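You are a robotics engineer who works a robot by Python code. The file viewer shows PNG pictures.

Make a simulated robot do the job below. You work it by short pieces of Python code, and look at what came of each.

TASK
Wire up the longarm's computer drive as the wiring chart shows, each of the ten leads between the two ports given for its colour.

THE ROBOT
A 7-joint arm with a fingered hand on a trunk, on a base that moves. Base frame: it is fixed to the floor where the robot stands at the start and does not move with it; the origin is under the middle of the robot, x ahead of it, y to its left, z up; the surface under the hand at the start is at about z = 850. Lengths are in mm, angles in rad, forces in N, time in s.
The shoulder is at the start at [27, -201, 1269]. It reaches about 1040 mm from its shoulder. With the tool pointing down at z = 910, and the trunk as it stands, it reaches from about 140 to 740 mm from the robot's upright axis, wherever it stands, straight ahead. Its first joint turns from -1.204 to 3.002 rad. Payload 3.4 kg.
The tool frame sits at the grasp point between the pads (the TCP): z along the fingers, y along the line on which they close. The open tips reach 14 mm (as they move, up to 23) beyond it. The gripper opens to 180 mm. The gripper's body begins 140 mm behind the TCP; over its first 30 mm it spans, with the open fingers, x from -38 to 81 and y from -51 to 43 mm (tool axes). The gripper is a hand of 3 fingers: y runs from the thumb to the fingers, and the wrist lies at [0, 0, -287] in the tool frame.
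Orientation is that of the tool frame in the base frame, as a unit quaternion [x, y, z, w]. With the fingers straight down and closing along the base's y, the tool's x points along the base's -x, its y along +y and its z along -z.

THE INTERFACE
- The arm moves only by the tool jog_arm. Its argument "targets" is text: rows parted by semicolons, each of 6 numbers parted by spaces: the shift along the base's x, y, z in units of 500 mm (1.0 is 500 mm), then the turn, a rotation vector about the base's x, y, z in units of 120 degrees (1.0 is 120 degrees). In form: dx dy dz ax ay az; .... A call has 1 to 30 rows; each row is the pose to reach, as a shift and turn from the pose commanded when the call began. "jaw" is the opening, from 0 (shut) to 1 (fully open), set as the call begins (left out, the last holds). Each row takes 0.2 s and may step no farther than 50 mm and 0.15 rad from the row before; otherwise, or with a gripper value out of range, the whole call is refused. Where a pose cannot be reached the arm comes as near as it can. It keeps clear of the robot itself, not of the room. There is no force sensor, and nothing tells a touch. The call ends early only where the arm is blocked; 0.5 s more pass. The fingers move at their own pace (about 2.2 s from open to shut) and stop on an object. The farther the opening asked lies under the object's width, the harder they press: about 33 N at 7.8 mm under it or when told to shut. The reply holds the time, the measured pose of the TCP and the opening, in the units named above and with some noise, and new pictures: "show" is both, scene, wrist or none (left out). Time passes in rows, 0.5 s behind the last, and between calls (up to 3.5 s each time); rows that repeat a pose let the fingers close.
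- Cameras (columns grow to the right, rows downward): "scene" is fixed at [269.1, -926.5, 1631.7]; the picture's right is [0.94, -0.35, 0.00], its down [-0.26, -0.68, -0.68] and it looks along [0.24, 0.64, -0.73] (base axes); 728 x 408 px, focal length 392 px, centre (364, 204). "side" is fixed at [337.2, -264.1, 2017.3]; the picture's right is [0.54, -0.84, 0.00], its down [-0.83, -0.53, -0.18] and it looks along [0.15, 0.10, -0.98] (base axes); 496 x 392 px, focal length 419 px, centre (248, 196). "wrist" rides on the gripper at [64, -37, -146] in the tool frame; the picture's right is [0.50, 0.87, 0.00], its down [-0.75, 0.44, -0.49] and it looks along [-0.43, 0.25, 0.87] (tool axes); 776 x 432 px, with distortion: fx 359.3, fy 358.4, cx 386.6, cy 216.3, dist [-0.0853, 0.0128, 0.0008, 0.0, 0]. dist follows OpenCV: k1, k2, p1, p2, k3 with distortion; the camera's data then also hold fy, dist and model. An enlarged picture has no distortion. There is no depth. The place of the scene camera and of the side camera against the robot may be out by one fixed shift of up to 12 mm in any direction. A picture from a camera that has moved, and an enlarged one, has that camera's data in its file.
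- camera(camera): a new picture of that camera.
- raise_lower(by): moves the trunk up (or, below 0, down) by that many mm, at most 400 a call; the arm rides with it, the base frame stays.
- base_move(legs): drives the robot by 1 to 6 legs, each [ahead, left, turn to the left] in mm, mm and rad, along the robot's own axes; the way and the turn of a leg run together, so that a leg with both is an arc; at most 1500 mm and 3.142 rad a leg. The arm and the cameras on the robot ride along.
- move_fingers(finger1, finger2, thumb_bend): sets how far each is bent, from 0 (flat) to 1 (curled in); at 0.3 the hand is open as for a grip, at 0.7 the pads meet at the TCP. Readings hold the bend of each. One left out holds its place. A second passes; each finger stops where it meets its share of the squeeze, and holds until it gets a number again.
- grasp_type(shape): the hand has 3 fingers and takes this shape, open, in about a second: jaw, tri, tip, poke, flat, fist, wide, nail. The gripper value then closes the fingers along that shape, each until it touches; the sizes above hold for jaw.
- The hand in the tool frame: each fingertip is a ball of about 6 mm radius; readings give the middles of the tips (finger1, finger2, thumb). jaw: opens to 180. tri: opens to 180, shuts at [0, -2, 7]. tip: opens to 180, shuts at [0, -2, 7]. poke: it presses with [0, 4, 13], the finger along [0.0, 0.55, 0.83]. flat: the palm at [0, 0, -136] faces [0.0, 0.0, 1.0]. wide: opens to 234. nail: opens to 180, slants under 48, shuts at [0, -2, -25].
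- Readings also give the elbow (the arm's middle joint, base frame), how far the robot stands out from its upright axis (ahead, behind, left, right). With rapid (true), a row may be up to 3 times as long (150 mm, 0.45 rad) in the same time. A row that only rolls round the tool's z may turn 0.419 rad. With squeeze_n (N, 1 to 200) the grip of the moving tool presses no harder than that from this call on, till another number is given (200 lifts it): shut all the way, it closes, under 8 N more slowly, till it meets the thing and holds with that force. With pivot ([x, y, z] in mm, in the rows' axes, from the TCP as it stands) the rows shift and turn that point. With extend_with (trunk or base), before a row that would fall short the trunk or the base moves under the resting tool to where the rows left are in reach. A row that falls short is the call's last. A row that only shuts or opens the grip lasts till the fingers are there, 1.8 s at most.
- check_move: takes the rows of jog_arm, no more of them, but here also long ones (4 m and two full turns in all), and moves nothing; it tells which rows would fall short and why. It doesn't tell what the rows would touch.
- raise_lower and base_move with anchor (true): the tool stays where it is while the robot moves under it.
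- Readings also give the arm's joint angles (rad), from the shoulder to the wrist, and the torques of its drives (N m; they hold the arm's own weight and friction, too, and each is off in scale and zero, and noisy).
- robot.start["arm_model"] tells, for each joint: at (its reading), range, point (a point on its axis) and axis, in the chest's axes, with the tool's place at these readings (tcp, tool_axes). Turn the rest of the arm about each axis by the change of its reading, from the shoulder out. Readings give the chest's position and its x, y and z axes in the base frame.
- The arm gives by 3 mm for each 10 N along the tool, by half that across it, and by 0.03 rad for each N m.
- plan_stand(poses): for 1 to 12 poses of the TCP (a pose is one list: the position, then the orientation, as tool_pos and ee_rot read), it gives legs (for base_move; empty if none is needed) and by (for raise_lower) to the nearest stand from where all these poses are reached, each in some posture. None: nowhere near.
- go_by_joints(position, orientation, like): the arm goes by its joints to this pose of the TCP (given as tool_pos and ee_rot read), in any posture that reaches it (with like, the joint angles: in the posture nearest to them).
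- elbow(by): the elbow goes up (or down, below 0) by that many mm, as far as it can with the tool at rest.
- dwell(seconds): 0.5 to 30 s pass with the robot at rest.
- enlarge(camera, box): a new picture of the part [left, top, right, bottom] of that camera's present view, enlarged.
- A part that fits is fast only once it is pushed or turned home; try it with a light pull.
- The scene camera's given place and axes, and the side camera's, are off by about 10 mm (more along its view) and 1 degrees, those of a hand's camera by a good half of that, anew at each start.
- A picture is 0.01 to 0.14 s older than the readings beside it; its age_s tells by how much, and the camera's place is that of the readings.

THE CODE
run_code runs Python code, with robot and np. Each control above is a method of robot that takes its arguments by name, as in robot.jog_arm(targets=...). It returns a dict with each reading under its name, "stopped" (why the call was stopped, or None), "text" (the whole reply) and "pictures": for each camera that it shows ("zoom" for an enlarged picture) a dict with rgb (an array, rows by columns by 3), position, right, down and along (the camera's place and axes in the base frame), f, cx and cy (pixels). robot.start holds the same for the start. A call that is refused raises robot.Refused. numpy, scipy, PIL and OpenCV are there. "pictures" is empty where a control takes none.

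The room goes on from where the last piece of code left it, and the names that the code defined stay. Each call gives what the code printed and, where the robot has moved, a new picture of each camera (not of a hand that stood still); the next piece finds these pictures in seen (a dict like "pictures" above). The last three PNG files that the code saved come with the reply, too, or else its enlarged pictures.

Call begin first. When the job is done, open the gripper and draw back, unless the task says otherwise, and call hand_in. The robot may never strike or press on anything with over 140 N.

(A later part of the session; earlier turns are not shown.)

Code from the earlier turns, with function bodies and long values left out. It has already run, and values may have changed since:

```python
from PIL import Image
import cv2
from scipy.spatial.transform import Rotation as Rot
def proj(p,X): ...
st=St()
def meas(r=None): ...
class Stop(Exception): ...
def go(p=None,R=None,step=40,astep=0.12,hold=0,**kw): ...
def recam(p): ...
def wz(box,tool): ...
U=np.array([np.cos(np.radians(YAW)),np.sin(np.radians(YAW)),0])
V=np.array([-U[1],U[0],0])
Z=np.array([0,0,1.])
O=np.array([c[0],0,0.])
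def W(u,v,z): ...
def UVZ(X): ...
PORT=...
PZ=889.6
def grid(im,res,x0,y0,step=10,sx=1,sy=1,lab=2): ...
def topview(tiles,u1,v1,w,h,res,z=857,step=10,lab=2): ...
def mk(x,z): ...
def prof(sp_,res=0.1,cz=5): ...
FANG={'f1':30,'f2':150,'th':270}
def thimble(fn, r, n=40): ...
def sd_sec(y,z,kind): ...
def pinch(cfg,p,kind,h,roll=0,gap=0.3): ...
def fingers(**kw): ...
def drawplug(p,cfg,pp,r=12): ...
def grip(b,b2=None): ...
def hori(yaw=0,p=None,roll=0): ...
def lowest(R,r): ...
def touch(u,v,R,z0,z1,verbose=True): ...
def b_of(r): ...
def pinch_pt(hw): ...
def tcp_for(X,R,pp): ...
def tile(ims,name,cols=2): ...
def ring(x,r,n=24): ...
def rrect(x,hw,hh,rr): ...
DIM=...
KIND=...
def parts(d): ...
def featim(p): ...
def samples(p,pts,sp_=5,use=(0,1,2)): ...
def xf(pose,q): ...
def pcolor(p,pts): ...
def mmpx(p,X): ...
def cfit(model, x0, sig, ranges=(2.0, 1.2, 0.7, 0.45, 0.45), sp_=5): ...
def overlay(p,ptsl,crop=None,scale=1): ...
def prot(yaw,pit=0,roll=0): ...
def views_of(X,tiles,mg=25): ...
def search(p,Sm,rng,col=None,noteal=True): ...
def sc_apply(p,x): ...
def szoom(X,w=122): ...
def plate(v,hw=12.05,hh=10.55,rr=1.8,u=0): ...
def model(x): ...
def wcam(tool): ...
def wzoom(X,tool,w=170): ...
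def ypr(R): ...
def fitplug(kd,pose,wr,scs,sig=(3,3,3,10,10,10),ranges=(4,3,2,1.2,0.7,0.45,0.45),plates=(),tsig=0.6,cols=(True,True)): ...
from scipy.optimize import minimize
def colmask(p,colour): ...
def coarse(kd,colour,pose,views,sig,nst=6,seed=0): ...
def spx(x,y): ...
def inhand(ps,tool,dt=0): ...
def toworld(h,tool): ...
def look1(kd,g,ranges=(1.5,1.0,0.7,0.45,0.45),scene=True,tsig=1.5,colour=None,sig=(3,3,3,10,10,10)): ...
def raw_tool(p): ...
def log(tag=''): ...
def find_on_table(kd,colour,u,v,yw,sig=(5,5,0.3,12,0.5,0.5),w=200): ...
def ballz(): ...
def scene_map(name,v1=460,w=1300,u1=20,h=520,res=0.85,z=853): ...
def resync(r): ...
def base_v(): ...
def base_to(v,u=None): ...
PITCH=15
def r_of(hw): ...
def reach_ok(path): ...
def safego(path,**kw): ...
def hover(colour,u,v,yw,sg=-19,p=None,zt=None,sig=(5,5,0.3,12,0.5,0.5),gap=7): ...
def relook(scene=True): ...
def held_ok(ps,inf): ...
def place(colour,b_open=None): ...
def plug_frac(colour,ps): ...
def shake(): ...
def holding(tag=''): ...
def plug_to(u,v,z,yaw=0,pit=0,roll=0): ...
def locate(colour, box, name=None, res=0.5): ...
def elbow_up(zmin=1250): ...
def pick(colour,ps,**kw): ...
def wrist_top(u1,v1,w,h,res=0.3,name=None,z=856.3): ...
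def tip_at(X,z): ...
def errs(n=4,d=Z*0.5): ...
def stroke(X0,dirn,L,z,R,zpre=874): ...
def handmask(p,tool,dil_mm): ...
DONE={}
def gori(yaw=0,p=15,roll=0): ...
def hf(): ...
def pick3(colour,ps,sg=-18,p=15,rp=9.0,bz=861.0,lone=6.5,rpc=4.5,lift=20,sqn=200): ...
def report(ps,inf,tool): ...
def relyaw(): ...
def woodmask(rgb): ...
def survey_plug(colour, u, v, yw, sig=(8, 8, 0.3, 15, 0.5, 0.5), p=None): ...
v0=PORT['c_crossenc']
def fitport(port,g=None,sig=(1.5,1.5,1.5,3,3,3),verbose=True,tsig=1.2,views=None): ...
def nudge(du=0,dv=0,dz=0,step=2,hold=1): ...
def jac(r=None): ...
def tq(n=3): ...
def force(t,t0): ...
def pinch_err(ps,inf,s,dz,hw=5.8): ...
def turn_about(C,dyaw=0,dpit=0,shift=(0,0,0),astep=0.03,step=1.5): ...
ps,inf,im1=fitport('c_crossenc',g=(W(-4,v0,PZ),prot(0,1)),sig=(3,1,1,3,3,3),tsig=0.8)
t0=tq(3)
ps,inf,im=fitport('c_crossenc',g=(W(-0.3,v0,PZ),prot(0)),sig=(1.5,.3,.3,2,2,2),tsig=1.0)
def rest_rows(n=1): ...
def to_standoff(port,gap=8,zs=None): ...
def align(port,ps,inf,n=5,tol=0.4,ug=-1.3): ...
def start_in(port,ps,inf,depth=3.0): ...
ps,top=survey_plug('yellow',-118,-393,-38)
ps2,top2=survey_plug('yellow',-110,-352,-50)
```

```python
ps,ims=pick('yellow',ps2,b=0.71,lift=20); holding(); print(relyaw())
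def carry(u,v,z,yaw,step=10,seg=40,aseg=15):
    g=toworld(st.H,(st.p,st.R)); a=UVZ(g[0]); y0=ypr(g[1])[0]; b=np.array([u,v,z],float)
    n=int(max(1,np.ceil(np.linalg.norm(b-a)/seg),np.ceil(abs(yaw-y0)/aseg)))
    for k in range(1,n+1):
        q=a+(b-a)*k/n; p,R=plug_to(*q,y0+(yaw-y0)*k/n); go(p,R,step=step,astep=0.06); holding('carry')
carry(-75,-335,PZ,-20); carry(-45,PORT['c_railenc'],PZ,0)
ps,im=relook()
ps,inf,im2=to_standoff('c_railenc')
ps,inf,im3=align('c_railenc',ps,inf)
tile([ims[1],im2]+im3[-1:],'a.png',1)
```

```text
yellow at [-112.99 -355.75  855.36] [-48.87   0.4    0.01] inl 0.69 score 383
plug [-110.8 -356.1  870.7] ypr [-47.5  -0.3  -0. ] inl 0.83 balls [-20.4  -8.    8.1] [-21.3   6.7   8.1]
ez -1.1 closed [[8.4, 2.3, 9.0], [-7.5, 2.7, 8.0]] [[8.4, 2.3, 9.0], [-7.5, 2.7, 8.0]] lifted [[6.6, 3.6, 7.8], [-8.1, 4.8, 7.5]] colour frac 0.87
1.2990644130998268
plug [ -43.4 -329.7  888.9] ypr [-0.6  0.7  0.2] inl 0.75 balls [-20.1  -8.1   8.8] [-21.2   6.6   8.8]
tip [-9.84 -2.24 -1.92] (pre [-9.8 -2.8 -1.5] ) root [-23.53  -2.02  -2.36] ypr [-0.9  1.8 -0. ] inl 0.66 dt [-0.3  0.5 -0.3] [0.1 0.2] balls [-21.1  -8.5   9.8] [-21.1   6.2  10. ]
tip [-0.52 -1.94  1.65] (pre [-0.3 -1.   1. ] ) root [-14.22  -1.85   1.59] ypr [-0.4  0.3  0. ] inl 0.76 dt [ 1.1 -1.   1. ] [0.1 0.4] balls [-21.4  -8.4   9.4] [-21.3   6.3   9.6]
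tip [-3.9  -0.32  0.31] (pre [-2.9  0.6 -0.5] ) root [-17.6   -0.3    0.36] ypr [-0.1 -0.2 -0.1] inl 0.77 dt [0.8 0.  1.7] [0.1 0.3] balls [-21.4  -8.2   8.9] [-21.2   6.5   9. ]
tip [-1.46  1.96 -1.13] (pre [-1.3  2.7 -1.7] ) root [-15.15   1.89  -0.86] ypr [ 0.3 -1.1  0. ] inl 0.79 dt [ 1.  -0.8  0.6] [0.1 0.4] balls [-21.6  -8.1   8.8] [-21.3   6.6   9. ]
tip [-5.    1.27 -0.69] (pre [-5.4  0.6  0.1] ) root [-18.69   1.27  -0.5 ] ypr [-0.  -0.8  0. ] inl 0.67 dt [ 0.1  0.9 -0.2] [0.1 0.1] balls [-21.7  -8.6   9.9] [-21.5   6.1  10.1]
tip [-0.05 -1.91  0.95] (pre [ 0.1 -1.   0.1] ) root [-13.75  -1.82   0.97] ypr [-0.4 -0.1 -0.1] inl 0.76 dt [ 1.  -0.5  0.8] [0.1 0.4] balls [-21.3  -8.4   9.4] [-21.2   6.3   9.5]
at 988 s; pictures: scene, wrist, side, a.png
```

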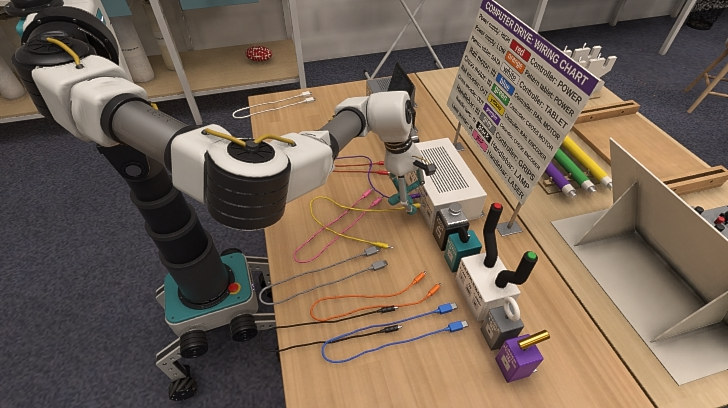

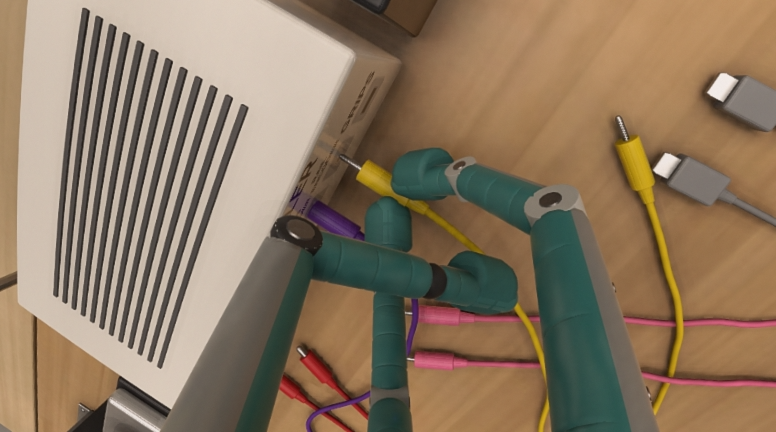

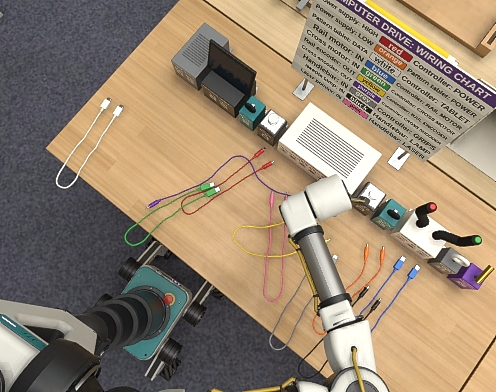

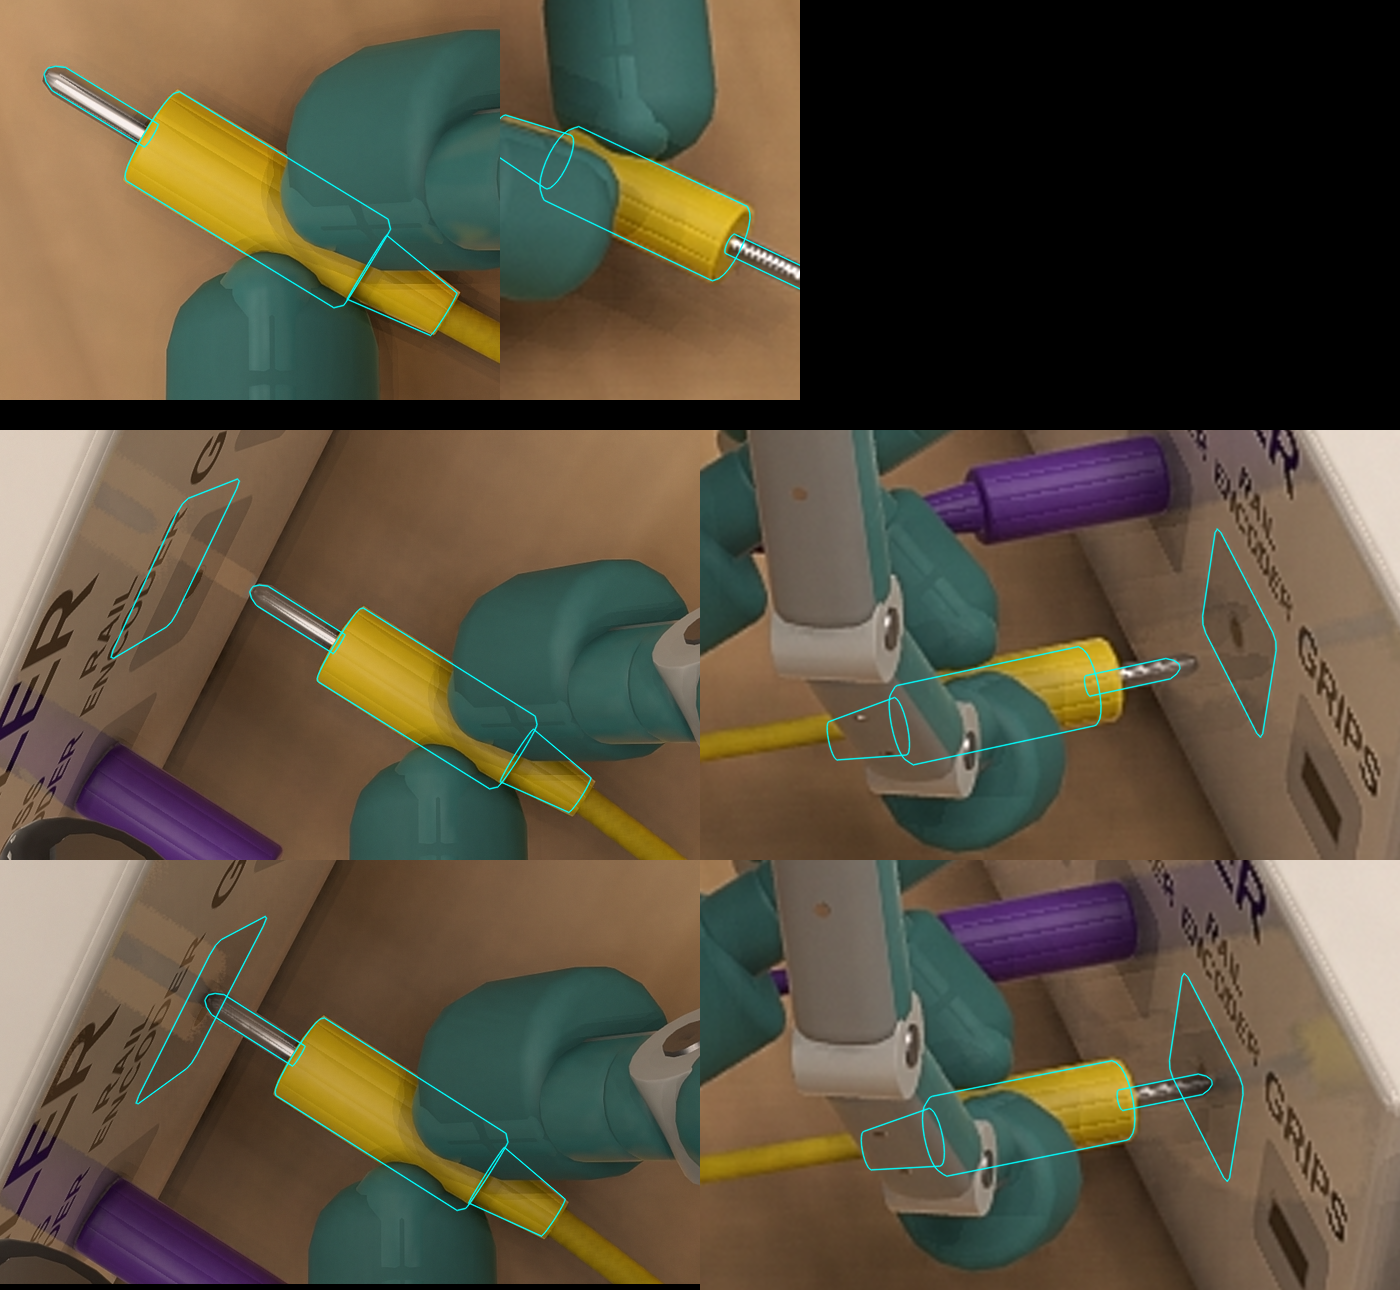

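```python
from scipy.signal import fftconvolve
def occmask(t,tool,pts0,port,dil=1.5):
    featim(t); occ=handmask(t,tool,1.5)
    for q in pts0: cv2.fillConvexPoly(occ,cv2.convexHull(proj(t,q).astype(np.int32)),1)
    for k,vv in PORT.items():
        if k in DONE and k!=port and abs(vv-PORT[port])<130:
            for q in parts(DIM[KIND[DONE[k]]])[::2]: cv2.fillConvexPoly(occ,cv2.convexHull(np.clip(proj(t,xf((W(0,vv,PZ),prot(0)),q)),-5000,5000).astype(np.int32)),1)
    kk=int(dil/mmpx(t,W(0,PORT[port],PZ)))*2+1
    return cv2.dilate(occ,np.ones((kk,kk),np.uint8))
def bandp(I,m,s1,s2):
    m=m.astype(np.float32); b=lambda s: cv2.GaussianBlur(I*m,(0,0),s)/np.maximum(cv2.GaussianBlur(m,(0,0),s),1e-3)
    return np.tanh((b(s1)-b(s2))/0.15)*m
def face_match(wv,sv,port,ow,os_,rng=4.5):
    v0=PORT[port]; C=W(0,v0,PZ); quad=np.array([W(0,v0+a,b) for a,b in ((-25,858),(25,858),(25,927),(-25,927))])
    Ls=np.log(sv['rgb'].astype(np.float32).mean(2)+10); Lw=np.log(wv['rgb'].astype(np.float32).mean(2)+10); h,w=Lw.shape
    if UVZ(wv['position'])[0]>-5: return np.zeros(3),0.,None
    ms=np.zeros(Ls.shape,np.uint8); cv2.fillConvexPoly(ms,proj(sv,quad).astype(np.int32),1); ms[os_>0]=0; ms[:3]=0;ms[-3:]=0;ms[:,:3]=0;ms[:,-3:]=0
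    p0=wv['position'].copy(); k=mmpx(wv,C); mw=(ow==0); Bw=bandp(Lw,mw,0.22/k,1.3/k)
    for it,rg in enumerate((rng,1.2,0.6)):
        Hm=cv2.getPerspectiveTransform(proj(sv,quad).astype(np.float32),((proj(wv,quad)+.5)*3-.5).astype(np.float32))
        T=cv2.resize(cv2.warpPerspective(Ls,Hm,(w*3,h*3)),(w,h),interpolation=cv2.INTER_AREA); M=cv2.resize(cv2.warpPerspective(ms.astype(np.float32),Hm,(w*3,h*3)),(w,h),interpolation=cv2.INTER_AREA)>0.98
        Bt=bandp(T,M,0.15/k,1.3/k); n=int(rg/k)+2
        cc=lambda a,b: fftconvolve(a,b[::-1,::-1],'full')[h-1-n:h+n,w-1-n:w+n]
        S=cc(Bw,Bt)/np.sqrt(np.maximum(cc(Bw**2,M.astype(np.float32))*cc(mw.astype(np.float32),Bt**2),1e-6))
        gy,gx=np.mgrid[-n:n+1,-n:n+1]*k; S2=S-(0.008*(gx**2+gy**2) if it==0 else 0)
        i,j=np.unravel_index(S2[1:-1,1:-1].argmax(),(2*n-1,2*n-1)); i+=1;j+=1
        sub=lambda a,b,c: np.clip(0.5*(a-c)/min(a-2*b+c,-1e-9),-1,1)
        sh=np.array([j-n+sub(*S[i,j-1:j+2]),i-n+sub(*S[i-1:i+2,j])])
        Jm=np.stack([proj(wv,C-e*0.1)-proj(wv,C) for e in np.eye(3)],1)/0.1
        wv['position']=wv['position']+np.linalg.pinv(Jm)@sh
    dt=wv['position']-p0; wv['position']=p0
    return dt,float(S[i,j]),np.dstack([Bw,Bt,Bt])
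def fitport(port,g=None,sig=(1.5,1.5,1.5,3,3,3),verbose=True,tsig=1.0,scan=True,dbg=False):
    kd=KIND[st.colour];d=DIM[kd];tool=meas();held=g is None;g=g or toworld(st.H,tool);v0=PORT[port];C=W(0,v0,PZ);P0=parts(d)
    pts0=[xf(g,q) for q in P0];wc=wcam(tool);uv=proj(wc,np.vstack(pts0+[plate(v0,20,22)]));lo,hi=uv.min(0)-10,uv.max(0)+10
    w=max(hi[0]-lo[0],(hi[1]-lo[1])*776/432,170);c=(lo+hi)/2;a=432/776
    wv=recam(wz([c[0]-w/2,c[1]-w*a/2,c[0]+w/2,c[1]+w*a/2],tool));sv=szoom((g[0]+C)/2)
    for t in (wv,sv): featim(t);t['teal']=t['teal']*handmask(t,tool,2.5)
    ow,os_=occmask(wv,tool,pts0,port,2.5),occmask(sv,tool,pts0,port,2.0)
    s2=dict(sv);s2['teal']=os_.astype(np.float32);s0=sv['position'].copy();pl=[]
    for k,vv in PORT.items():
        u=proj(sv,plate(vv))
        if abs(vv-v0)<45 and ((u>5).all(1)&(u[:,0]<723)&(u[:,1]<403)).mean()>0.45: pl.append(plate(vv))
    def m1(y):
        s2['position']=s0+y[0]*sv['right']+y[1]*sv['down']; return [(s2,[q],(0,),True) for q in pl]
    y,i1=cfit(m1,np.array(st.soff.get(port,[0.05,0.2])),[0.3,0.3],(1.0,0.7,0.5)); m1(y); sv['position']=s2['position']
    dt,ncc,dbi=face_match(wv,sv,port,ow,os_); w0=wv['position']+dt; ray_=(C-w0)/np.linalg.norm(C-w0)
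    if ncc<0.25: w0=wv['position'].copy(); dt=np.zeros(3)
    if held: g=(g[0]+dt,g[1])
    wv['position']=w0
    if scan:
        g2,_=coarse(kd,st.colour,g,[wv,sv],np.array(sig)*[1,1,1.3,.7,.7,.5]); 
    else: g2=g
    piv=np.array([-8,0,0.]);c0=xf(g2,piv);e1=np.cross(ray_,U);e1/=np.linalg.norm(e1);e2=np.cross(ray_,e1)
    def getp(x):
        R=g2[1]*Rot.from_euler('ZYX',[x[3],-x[4],x[5]],degrees=True); return (c0+x[:3]-R.apply(piv),R)
    def model(x):
        wv['position']=w0+x[6]*e1+x[7]*e2; ps=getp(x); o=[]
        for t,gr in ((wv,x[8]),(sv,x[9])):
            pts=[xf(ps,q*[1,1+(gr/d['hw'] if i==0 else 0),1+(gr/d['hh'] if i==0 else 0)]) for i,q in enumerate(P0)]
            dep=UVZ(ps[0])[0]+d['ml']
            if dep>0.5: pts[1]=xf(ps,np.c_[np.minimum(P0[1][:,0],max(0.3,d['ml']-dep)),P0[1][:,1:]])
            o.append((t,pts,(0,1,2) if dep<0.5 else (0,2),True))
        return o
    sg=list(sig)+[0.12 if ncc>=0.25 else tsig]*2+[0.15,0.2]
    if d['t']=='c': sg[5]=0.01
    x,inf=cfit(model,np.zeros(10),sg,(1.3,0.9,0.6,0.45));model(x);ps=getp(x);inf['pts']=[xf(ps,q) for q in P0]
    dt=dt+x[6]*e1+x[7]*e2
    if held: dt=dt+ray_*((ps[0]-g[0])@ray_)*0.7
    inf['dt']=dt;inf['ncc']=ncc
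    tip=UVZ(xf(ps,[d['ml'],0,0]))-[0,v0,PZ];root=UVZ(ps[0])-[0,v0,PZ];inf['tip']=tip;inf['root']=root
    b=[ps[1].inv().apply(tool[0]+dt+tool[1].apply(f)-ps[0]) for f in st.last['fingertips'][:2]]
    if verbose: print('tip',tip.round(1),'root',root.round(1),'ypr',ypr(ps[1]).round(1),'inl %.2f ncc %.2f'%(inf['inl'],ncc),'dt',UVZ(dt+O).round(1),y.round(1),'balls',b[0].round(1),b[1].round(1))
    ims=[overlay(t,inf['pts']+[plate(v0)],cr,sc) for t,sc,cr in ((wv,1,(640,400)),(sv,3,(560,400)))]
    if dbg and dbi is not None: ims.append((dbi[16:416,100:500]*120+128).clip(0,255).astype(np.uint8))
    st.H=inhand(ps,tool,dt);st.wv,st.sv=wv,sv
    return ps,inf,np.hstack(ims)
st.soff={}
import time; T_=time.time()
ims=[]
for k in range(2):
    ps,inf,im=fitport('c_railenc',dbg=True); ims.append(im)
print(time.time()-T_)
tile(ims,'a.png',1)
```

```text
tip [-0.2 -2.1  1.5] root [-13.9  -2.1   1.7] ypr [ 0.2 -0.7 -0.1] inl 0.65 ncc 0.67 dt [ 0.9 -0.6  1.1] [0.1 0.2] balls [-21.4  -8.1   8.7] [-21.2   6.6   8.8]
tip [-0.2 -2.1  1.4] root [-13.9  -2.1   1.5] ypr [ 0.  -0.8 -0.1] inl 0.63 ncc 0.66 dt [ 1.  -0.5  0.7] [0.1 0.2] balls [-21.4  -8.    8.4] [-21.2   6.7   8.6]
12.240102529525757
at 988 s; pictures: a.png
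```

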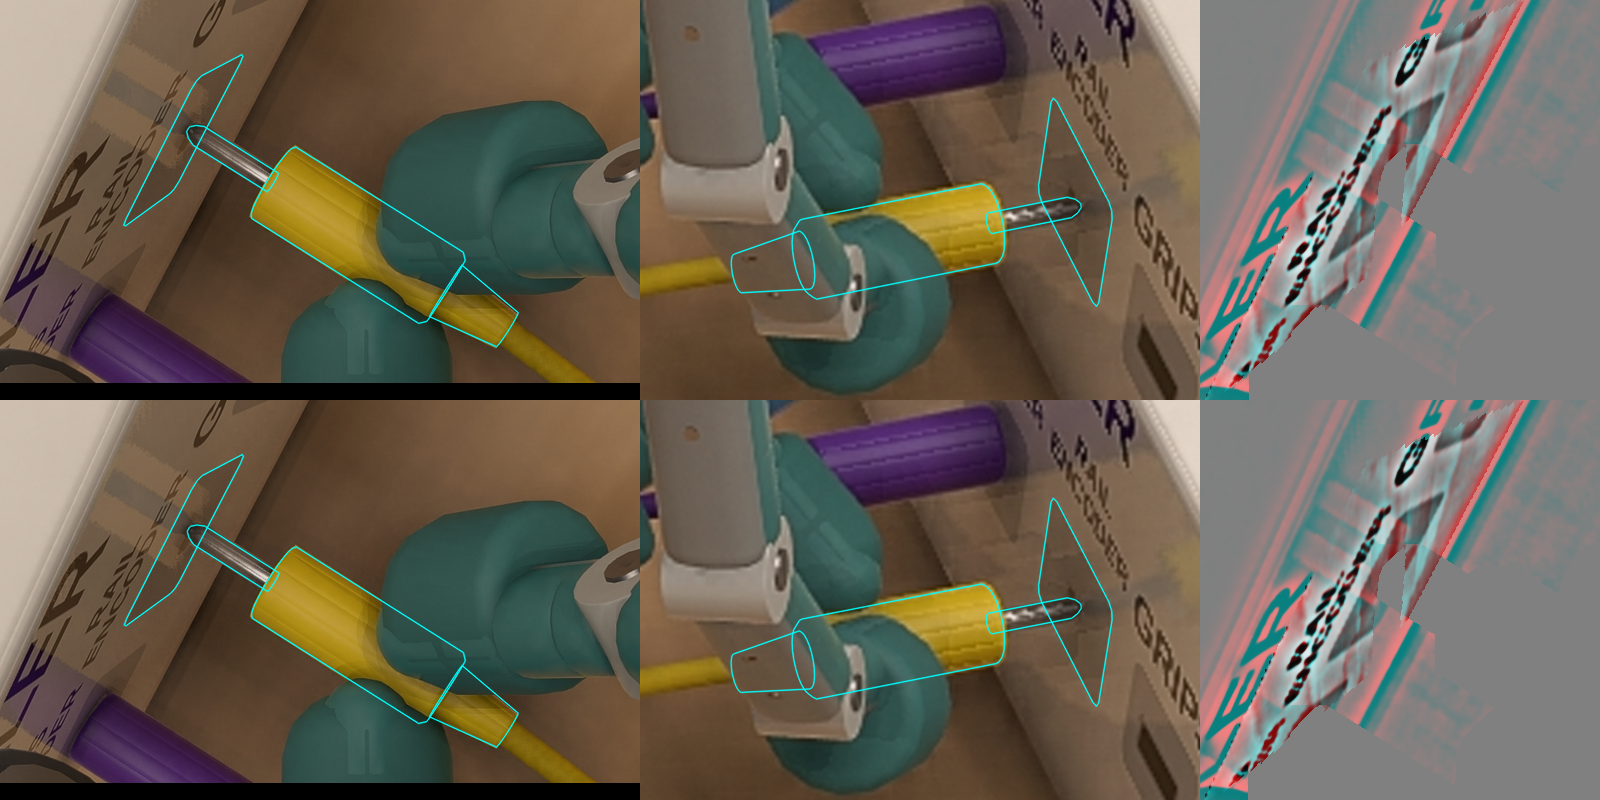

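```python
def rel(port):
    g=toworld(st.H,meas()); return (UVZ(meas()[0])-[0,PORT[port],PZ]).round(1)
ims=[]
nudge(-2.5,1.5,-1.0); ps,inf,im=fitport('c_railenc'); print('   tool',rel('c_railenc'))
for k in range(2):
    t=inf['tip']; nudge(max(0.2,(-1.0-t[0])*0.6),-t[1]*.8,-t[2]*.8); ps,inf,im=fitport('c_railenc'); ims.append(im); print('   tool',rel('c_railenc'))
tile(ims,'a.png',1)
```

```text
tip [-1.  -1.9  0.7] root [-14.7  -2.    1.2] ypr [ 0.3 -1.8  0.1] inl 0.67 ncc 0.69 dt [ 1.1 -1.2  0.1] [0.1 0.2] balls [-21.3  -7.8   7.9] [-21.    6.9   8.1]
   tool [-34.   -2.2  18.2]
tip [-1.   0.5 -0.6] root [-14.7   0.4  -0.3] ypr [ 0.2 -1.2  0.1] inl 0.67 ncc 0.71 dt [ 1.2 -0.6  1.1] [0.1 0.2] balls [-21.3  -7.7   7.7] [-21.    7.    7.9]
   tool [-34.1  -0.2  15.4]
tip [-0.5  0.3 -0.2] root [-14.2   0.3  -0. ] ypr [-0.  -0.9  0.1] inl 0.65 ncc 0.68 dt [ 1.3 -0.6  1. ] [0.1 0.2] balls [-21.2  -7.6   7.5] [-20.9   7.1   7.7]
   tool [-33.7  -0.2  15.5]
at 990 s; pictures: scene, wrist, side, a.png
```

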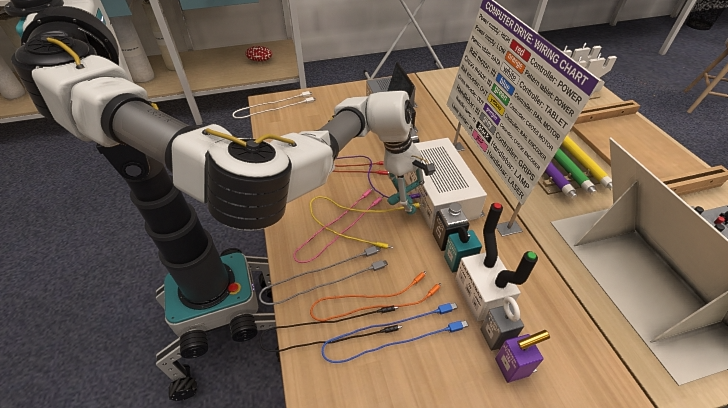

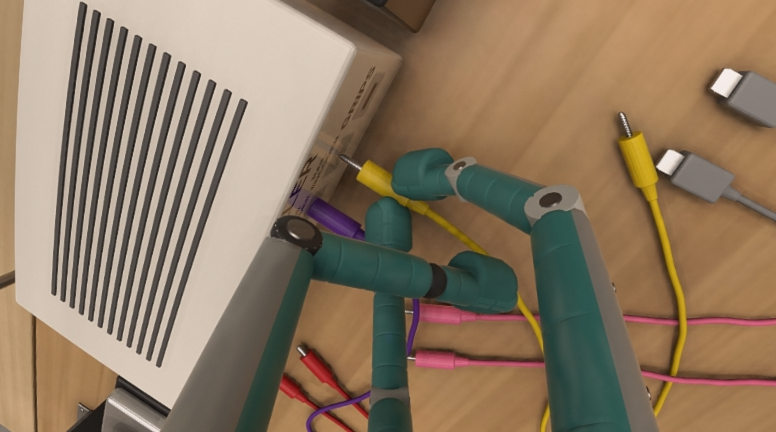

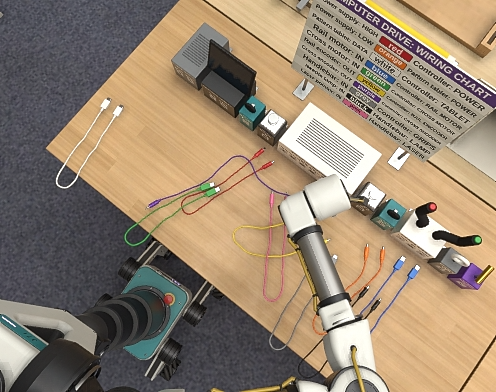

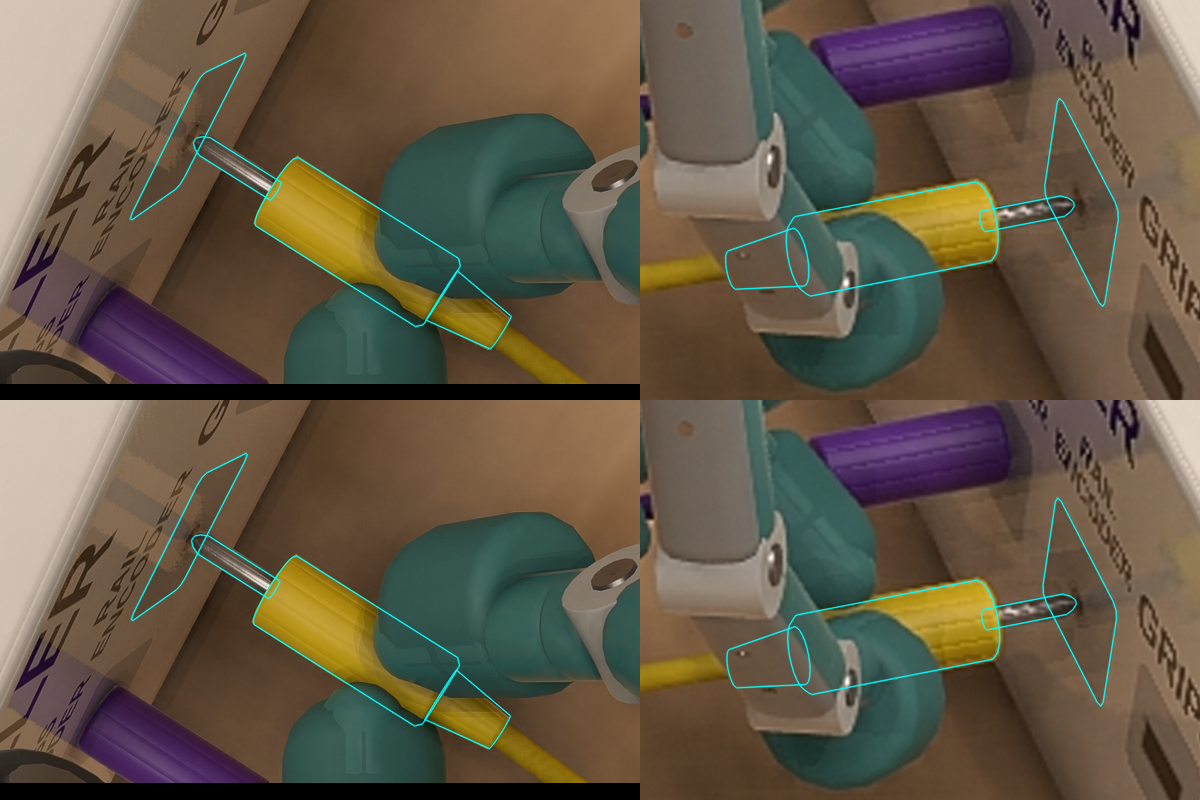

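```python
ps,inf,ims=start_in('c_railenc',ps,inf,3.0)
tile(ims[-2:],'a.png',1)
```

```text
tip [ 1.  -0.4  0.9] root [-12.7  -0.4   1.2] ypr [ 0.2 -1.2  0.1] inl 0.78 ncc 0.65 dt [-0.3 -1.3 -0.1] [0.1 0.2] balls [-21.1  -7.5   7.3] [-20.9   7.2   7.4]
   F [-0.7 -0.5  1. ] in-hand shift [-0.   0.  -0.2]
tip [ 3.   0.5 -0.3] root [-10.7   0.2  -0.3] ypr [ 1.4 -0.1  0.1] inl 0.75 ncc 0.61 dt [ 1.8 -0.8  0.6] [0.1 0.2] balls [-20.6  -7.6   7.4] [-21.7   7.5   6.7]
   F [ 1.   0.3 -0.5] in-hand shift [-0.4  0.5 -0.4]
at 994 s; pictures: scene, wrist, side, a.png
```

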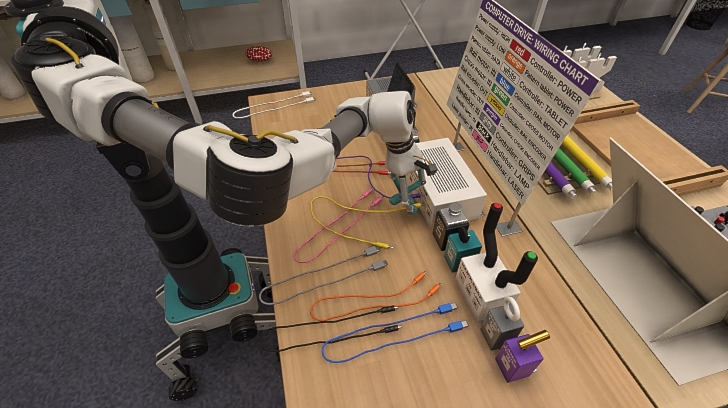

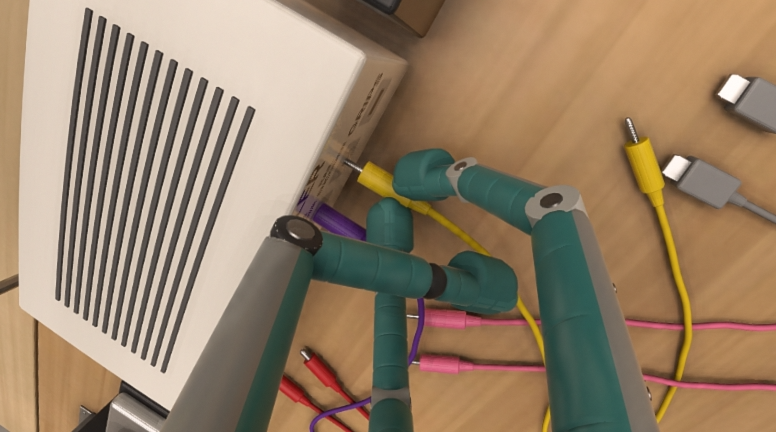

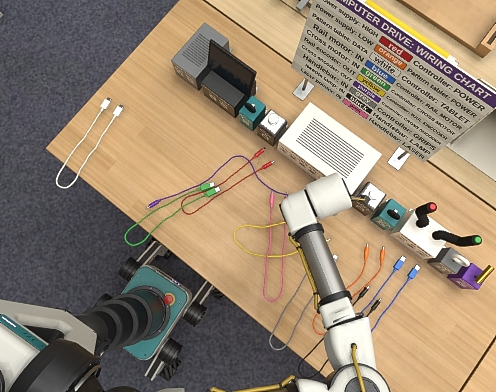

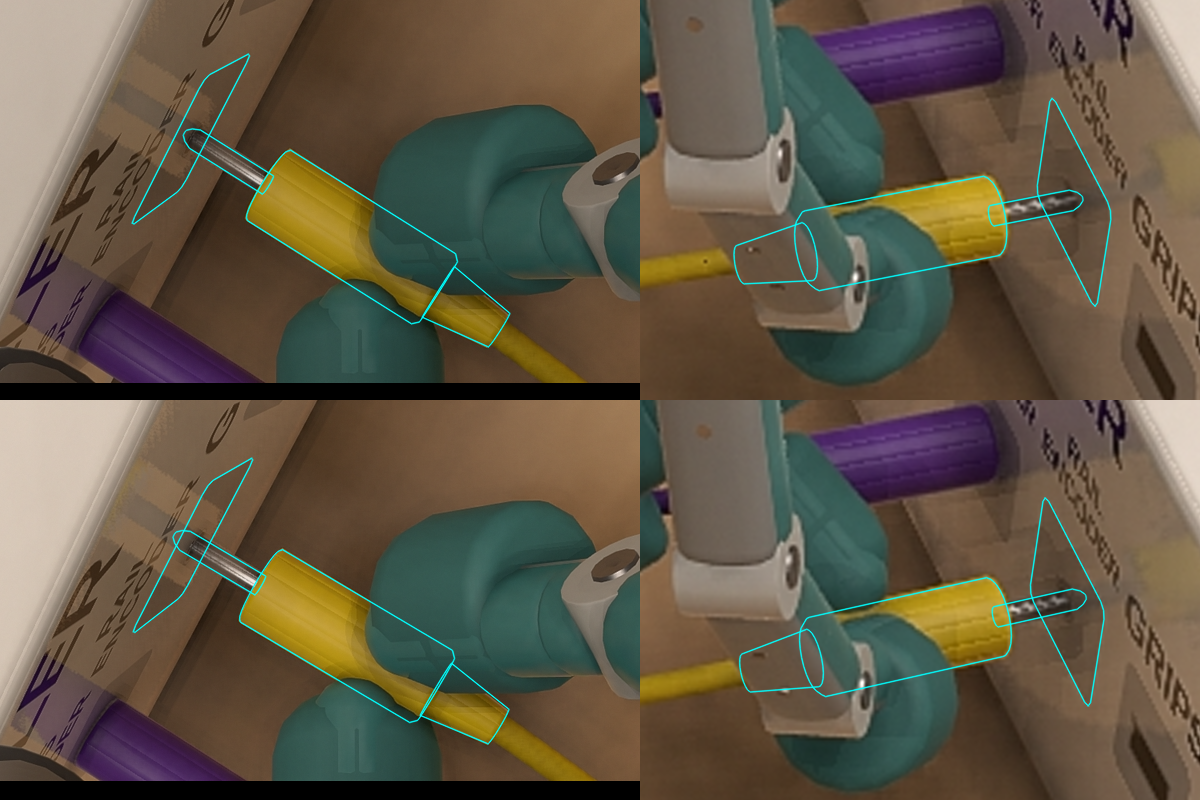

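```python
def inpose(port,gap,yaw=0,pit=0,roll=0,dv=0,dz=0):
    R=prot(yaw,pit,roll); return (W(0,PORT[port]+dv,PZ+dz)-R.apply([gap,0,0]),R)
def coarse2(kd,colour,getp,n,views,ns=120):
    P0=parts(DIM[kd]); D=[]; c0=getp(np.zeros(n))[0]
    for t in views:
        featim(t); k=mmpx(t,c0); L=np.where(colmask(t,colour),1.,-1.)*(1-t['teal']); sc=min(1,k/0.35)
        D.append((t,cv2.resize(L.astype(np.float32),None,fx=sc,fy=sc,interpolation=cv2.INTER_AREA),sc,(k/sc)**2))
    def cost(y):
        ps=getp(y);pts=[xf(ps,q) for q in (P0[0],P0[2])];s=0
        for t,L,sc,ar in D:
            m=np.zeros(L.shape,np.uint8)
            for q in pts: cv2.fillConvexPoly(m,(cv2.convexHull(((proj(t,q)+.5)*sc-.5).astype(np.float32))*16).astype(np.int32),255,cv2.LINE_AA,4)
            s+=float((m*L).sum())/255*ar
        return -s+2.5*(y**2).sum()
    rs=np.random.RandomState(0); y0=sorted([np.zeros(n)]+[rs.randn(n)*0.9 for _ in range(ns)],key=cost)[0]
    r=minimize(cost,y0,method='Nelder-Mead',options=dict(initial_simplex=np.vstack([y0,y0+np.eye(n)*0.3]),maxfev=150,xatol=0.02,fatol=0.3))
    return r.x,-r.fun
def fit_in(port,gap,pit=0,yaw=0,sig=(2,3,4),verbose=True,colour=None):
    colour=colour or st.colour; kd=KIND[colour];d=DIM[kd];tool=meas();v0=PORT[port];C=W(0,v0,PZ);P0=parts(d);g=inpose(port,gap,yaw,pit)
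    pts0=[xf(g,q) for q in P0];wc=wcam(tool);uv=proj(wc,np.vstack(pts0+[plate(v0,20,22)]));lo,hi=uv.min(0)-10,uv.max(0)+10
    w=max(hi[0]-lo[0],(hi[1]-lo[1])*776/432,170);c=(lo+hi)/2;a=432/776
    wv=recam(wz([c[0]-w/2,c[1]-w*a/2,c[0]+w/2,c[1]+w*a/2],tool));sv=szoom((g[0]+C)/2)
    for t in (wv,sv): featim(t);t['teal']=t['teal']*handmask(t,tool,2.5)
    ow,os_=occmask(wv,tool,pts0,port,2.5),occmask(sv,tool,pts0,port,2.0)
    so=st.soff.get(port,[0.08,0.22]); sv['position']=sv['position']+so[0]*sv['right']+so[1]*sv['down']
    dt,ncc,_=face_match(wv,sv,port,ow,os_)
    if ncc<0.3: dt=np.zeros(3)
    w0=wv['position']+dt; wv['position']=w0; ray_=(C-w0)/np.linalg.norm(C-w0); e1=np.cross(ray_,U);e1/=np.linalg.norm(e1);e2=np.cross(ray_,e1)
    y,score=coarse2(kd,colour,lambda y:inpose(port,gap+y[0]*sig[0],yaw+y[1]*sig[1],pit+y[2]*sig[2]),3,[wv,sv]); x0=np.array([gap,yaw,pit])+y*sig
    getp=lambda x: inpose(port,x0[0]+x[0],x0[1]+x[1],x0[2]+x[2],x[3],x[4],x[5])
    def model(x):
        wv['position']=w0+x[6]*e1+x[7]*e2+x[10]*ray_; ps=getp(x)
        return [(t,[xf(ps,q*[1,1+(gr/d['hw'] if i==0 else 0),1+(gr/d['hh'] if i==0 else 0)]) for i,q in enumerate(P0)],(0,2),True) for t,gr in ((wv,x[8]),(sv,x[9]))]
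    x,inf=cfit(model,np.zeros(11),[1,2,2,0.01 if d['t']=='c' else 2,.3,.3]+[0.15 if ncc>=0.3 else 1.0]*2+[.15,.2,.6],(1.2,0.8,0.55,0.45)); model(x); ps=getp(x)
    dt=dt+x[6]*e1+x[7]*e2+x[10]*ray_; inf.update(dt=dt,ncc=ncc,pts=[xf(ps,q) for q in P0],gap=x0[0]+x[0],yaw=x0[1]+x[1],pit=x0[2]+x[2],score=score)
    b=[ps[1].inv().apply(tool[0]+dt+tool[1].apply(f)-ps[0]) for f in st.last['fingertips'][:2]]; inf['balls']=b
    if verbose: print('gap %.1f depth %.1f yaw %.1f pit %.1f roll %.1f off'%(inf['gap'],d['ml']-inf['gap'],inf['yaw'],inf['pit'],x[3]),x[4:6].round(1),'inl %.2f ncc %.2f score %.0f'%(inf['inl'],ncc,score),'dt',UVZ(dt+O).round(1),'balls',b[0].round(1),b[1].round(1))
    st.wv,st.sv=wv,sv
    return ps,inf,np.hstack([overlay(t,inf['pts']+[plate(v0)],cr,sc) for t,sc,cr in ((wv,1,(640,400)),(sv,3,(560,400)))])
def hang(port,ps,inf,tilt=5):
    d=DIM[KIND[st.colour]]
    turn_about(W(0,PORT[port],PZ),0,tilt,(0.8,0,0),astep=0.03)
    grip(b_of(r_of(d['hw'])+3.5)); st.last=robot.dwell(seconds=0.5)
    return fit_in(port,d['ml']-3,8,0)
def equator(port,ps,inf,s=-21,dz=0.3,n=2):
    d=DIM[KIND[st.colour]]
    for k in range(n):
        R=hori(inf['yaw'],PITCH+inf['pit']); tool=meas(); pp=np.array([0,(d['hw']+5.2)/0.866*0.5,7.0])
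        e=tool[0]+inf['dt']-st.p; tgt=xf(ps,[s,0,dz])-R.apply(pp)-e
        if k>0 and np.linalg.norm((tgt-st.p)*[.5,1,1])<0.9: break
        go(tgt,R,step=2,astep=0.03,hold=1)
        ps,inf,im=fit_in(port,inf['gap'],inf['pit'],inf['yaw'],sig=(1,2,2))
    return ps,inf,im
ps,inf,im0=hang('c_railenc',ps,inf)
if inf['score']<250 or inf['gap']>12.5: raise Stop('lost')
ps,inf,im1=equator('c_railenc',ps,inf)
tile([im0,im1],'a.png',1)
```

```text
gap 25.4 depth -11.7 yaw 18.0 pit 20.9 roll 0.0 off [0.1 0. ] inl 0.39 ncc 0.74 score -386 dt [0.8 0.1 0.3] balls [-9.6 -3.9 18.1] [ 0.3 24.8 14.4]
Traceback (most recent call last):
  File "code102", line 55, in <module>
    if inf['score']<250 or inf['gap']>12.5: raise Stop('lost')
                                            ^^^^^^^^^^^^^^^^^^
Stop: lost
at 998 s; pictures: scene, wrist, side, 1692_zoom.png, 1693_zoom.png
```

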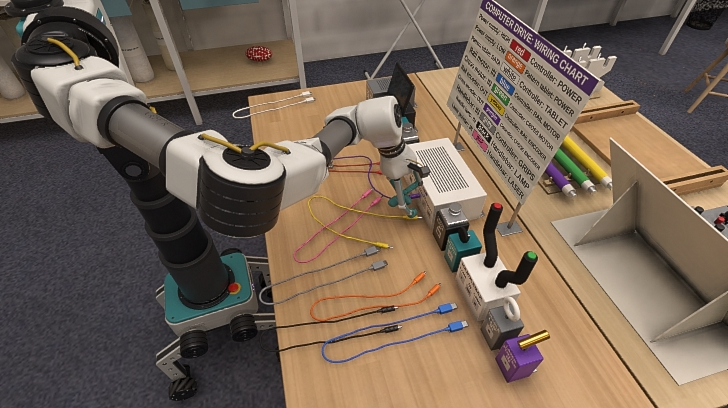

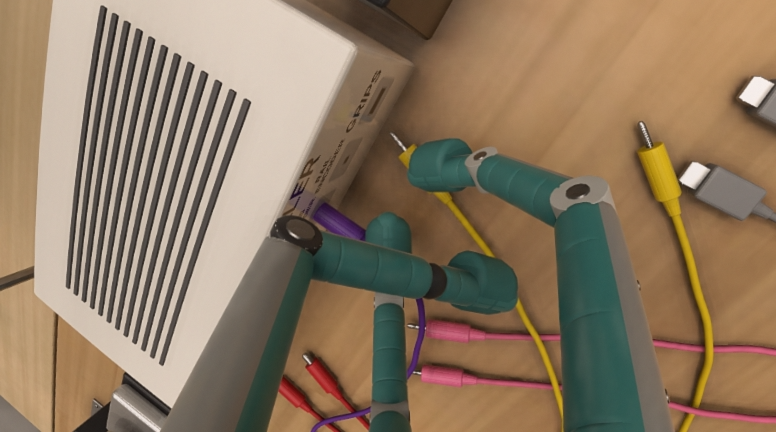

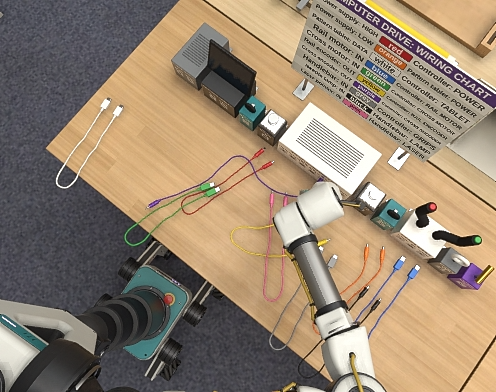

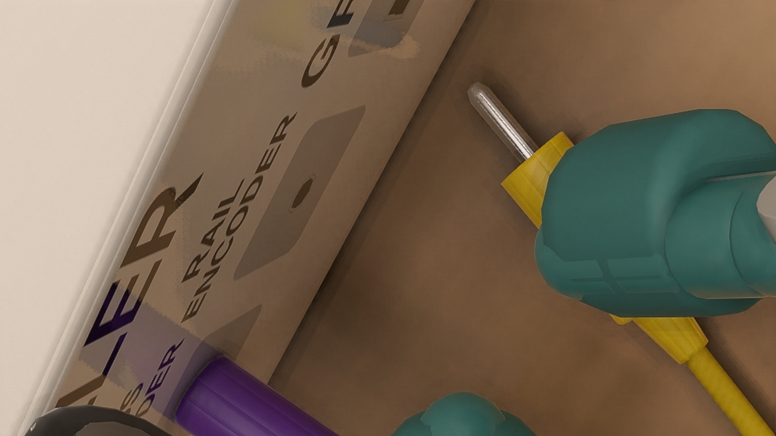

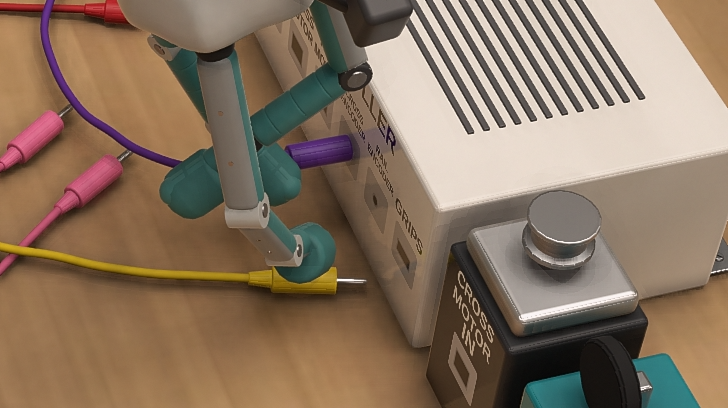

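```python
go(st.p+Z*30,step=8); go(st.p-U*40+Z*25,hori(0),step=15)
base_to(-170)
print(FANG)
ps,top=survey_plug('yellow',-19,-332,-23)
tool=meas(); t=wzoom(W(-60,-310,860),tool,420)
Image.fromarray(topview([t],20,-220,200,180,0.3,856,step=20,lab=2)).save('b.png'); tile([top],'a.png',1)
```

```text
base None [-12.9, -100.6, -0.005] (array([-684.08, -169.37]), -0.005) tool [ -69.32 -414.33  959.8 ]
{'f1': 30, 'f2': 150, 'th': 270}
yellow at [ -20.59 -335.81  855.92] [-16.72   0.     0.  ] inl 0.77 score 409
  blocked area left/right mm2 [0.0, 0.0]
at 1006 s; pictures: scene, wrist, side, b.png, a.png
```

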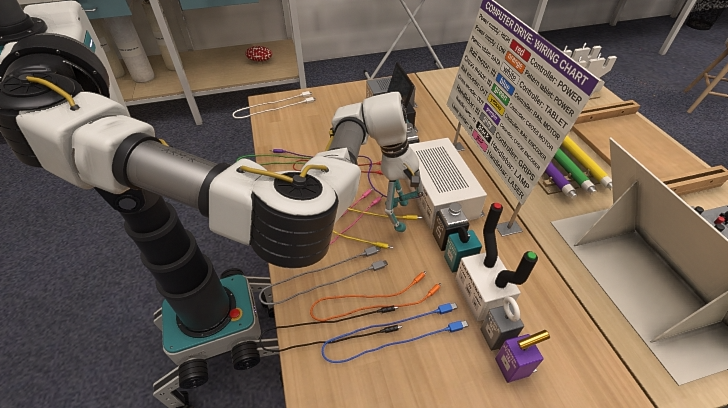

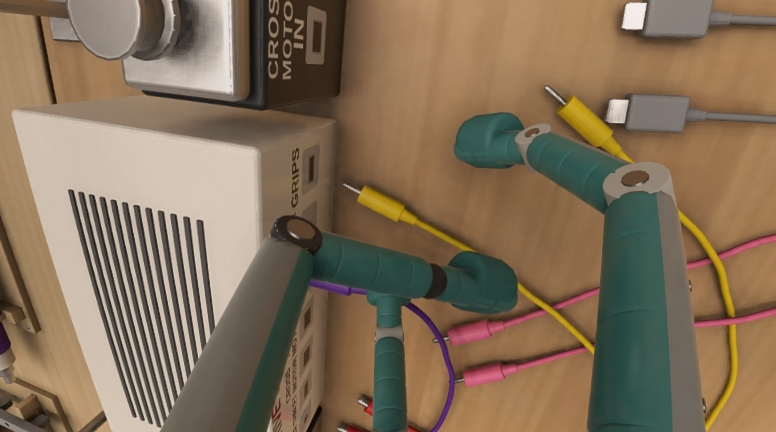

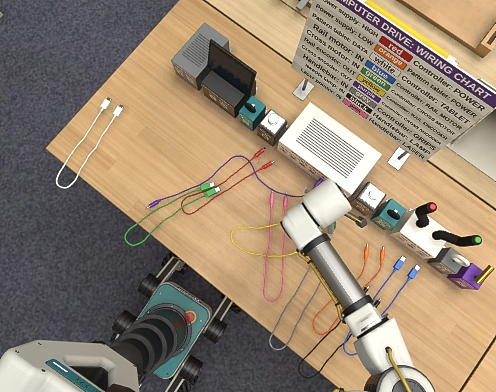

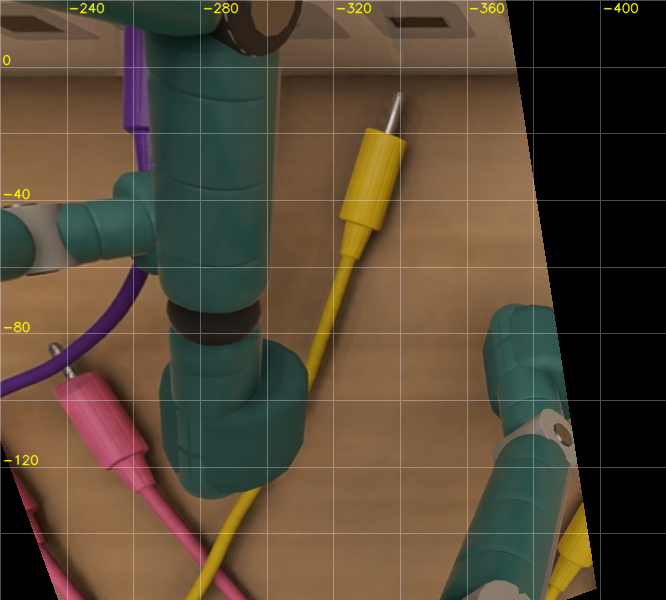

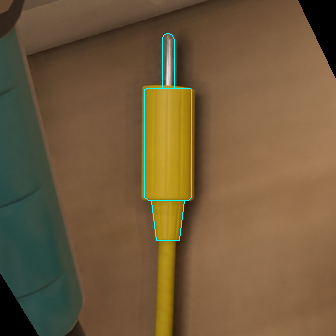

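```python
ps,ims=pick('yellow',ps,sg=-21,b=0.71,lift=8); holding(); print(relyaw())
carry(-60,-340,863,-12); carry(-75,-345,863,-12)
place('yellow')
ps,im=find_on_table('jack','yellow',-75,-345,-12)
tile(ims+[im],'a.png',2)
```

```text
yellow at [ -19.31 -336.91  855.93] [-17.06   0.38   0.  ] inl 0.73 score 400
plug [ -15.1 -321.2  862.8] ypr [-24.1   4.1  -0.5] inl 0.73 balls [-12.7 -25.9   6.2] [-10.6 -16.7   8.3]
ez 0.4 closed [[6.7, 0.0, 7.4], [-8.6, 1.9, 7.0]] [[8.1, 4.9, 6.8], [-8.0, 2.9, 5.8]] lifted [[4.9, 3.8, 6.5], [-4.0, 0.3, 5.3]] colour frac 0.66
GRIP?  0.8192398617930533 [[4.9, 3.8, 6.5], [-4.0, 0.3, 5.3]]
Traceback (most recent call last):
  File "code104", line 1, in <module>
    ps,ims=pick('yellow',ps,sg=-21,b=0.71,lift=8); holding(); print(relyaw())
                                                   ~~~~~~~^^
  File "code52", line 4, in holding
    if fr<0.7 or gap<12: print('GRIP?',tag,fr,f[:2]); raise Stop('grip')
                                                      ^^^^^^^^^^^^^^^^^^
Stop: grip
at 1022 s; pictures: scene, wrist, side, 1726_zoom.png, 1727_zoom.png, 1728_zoom.png
```

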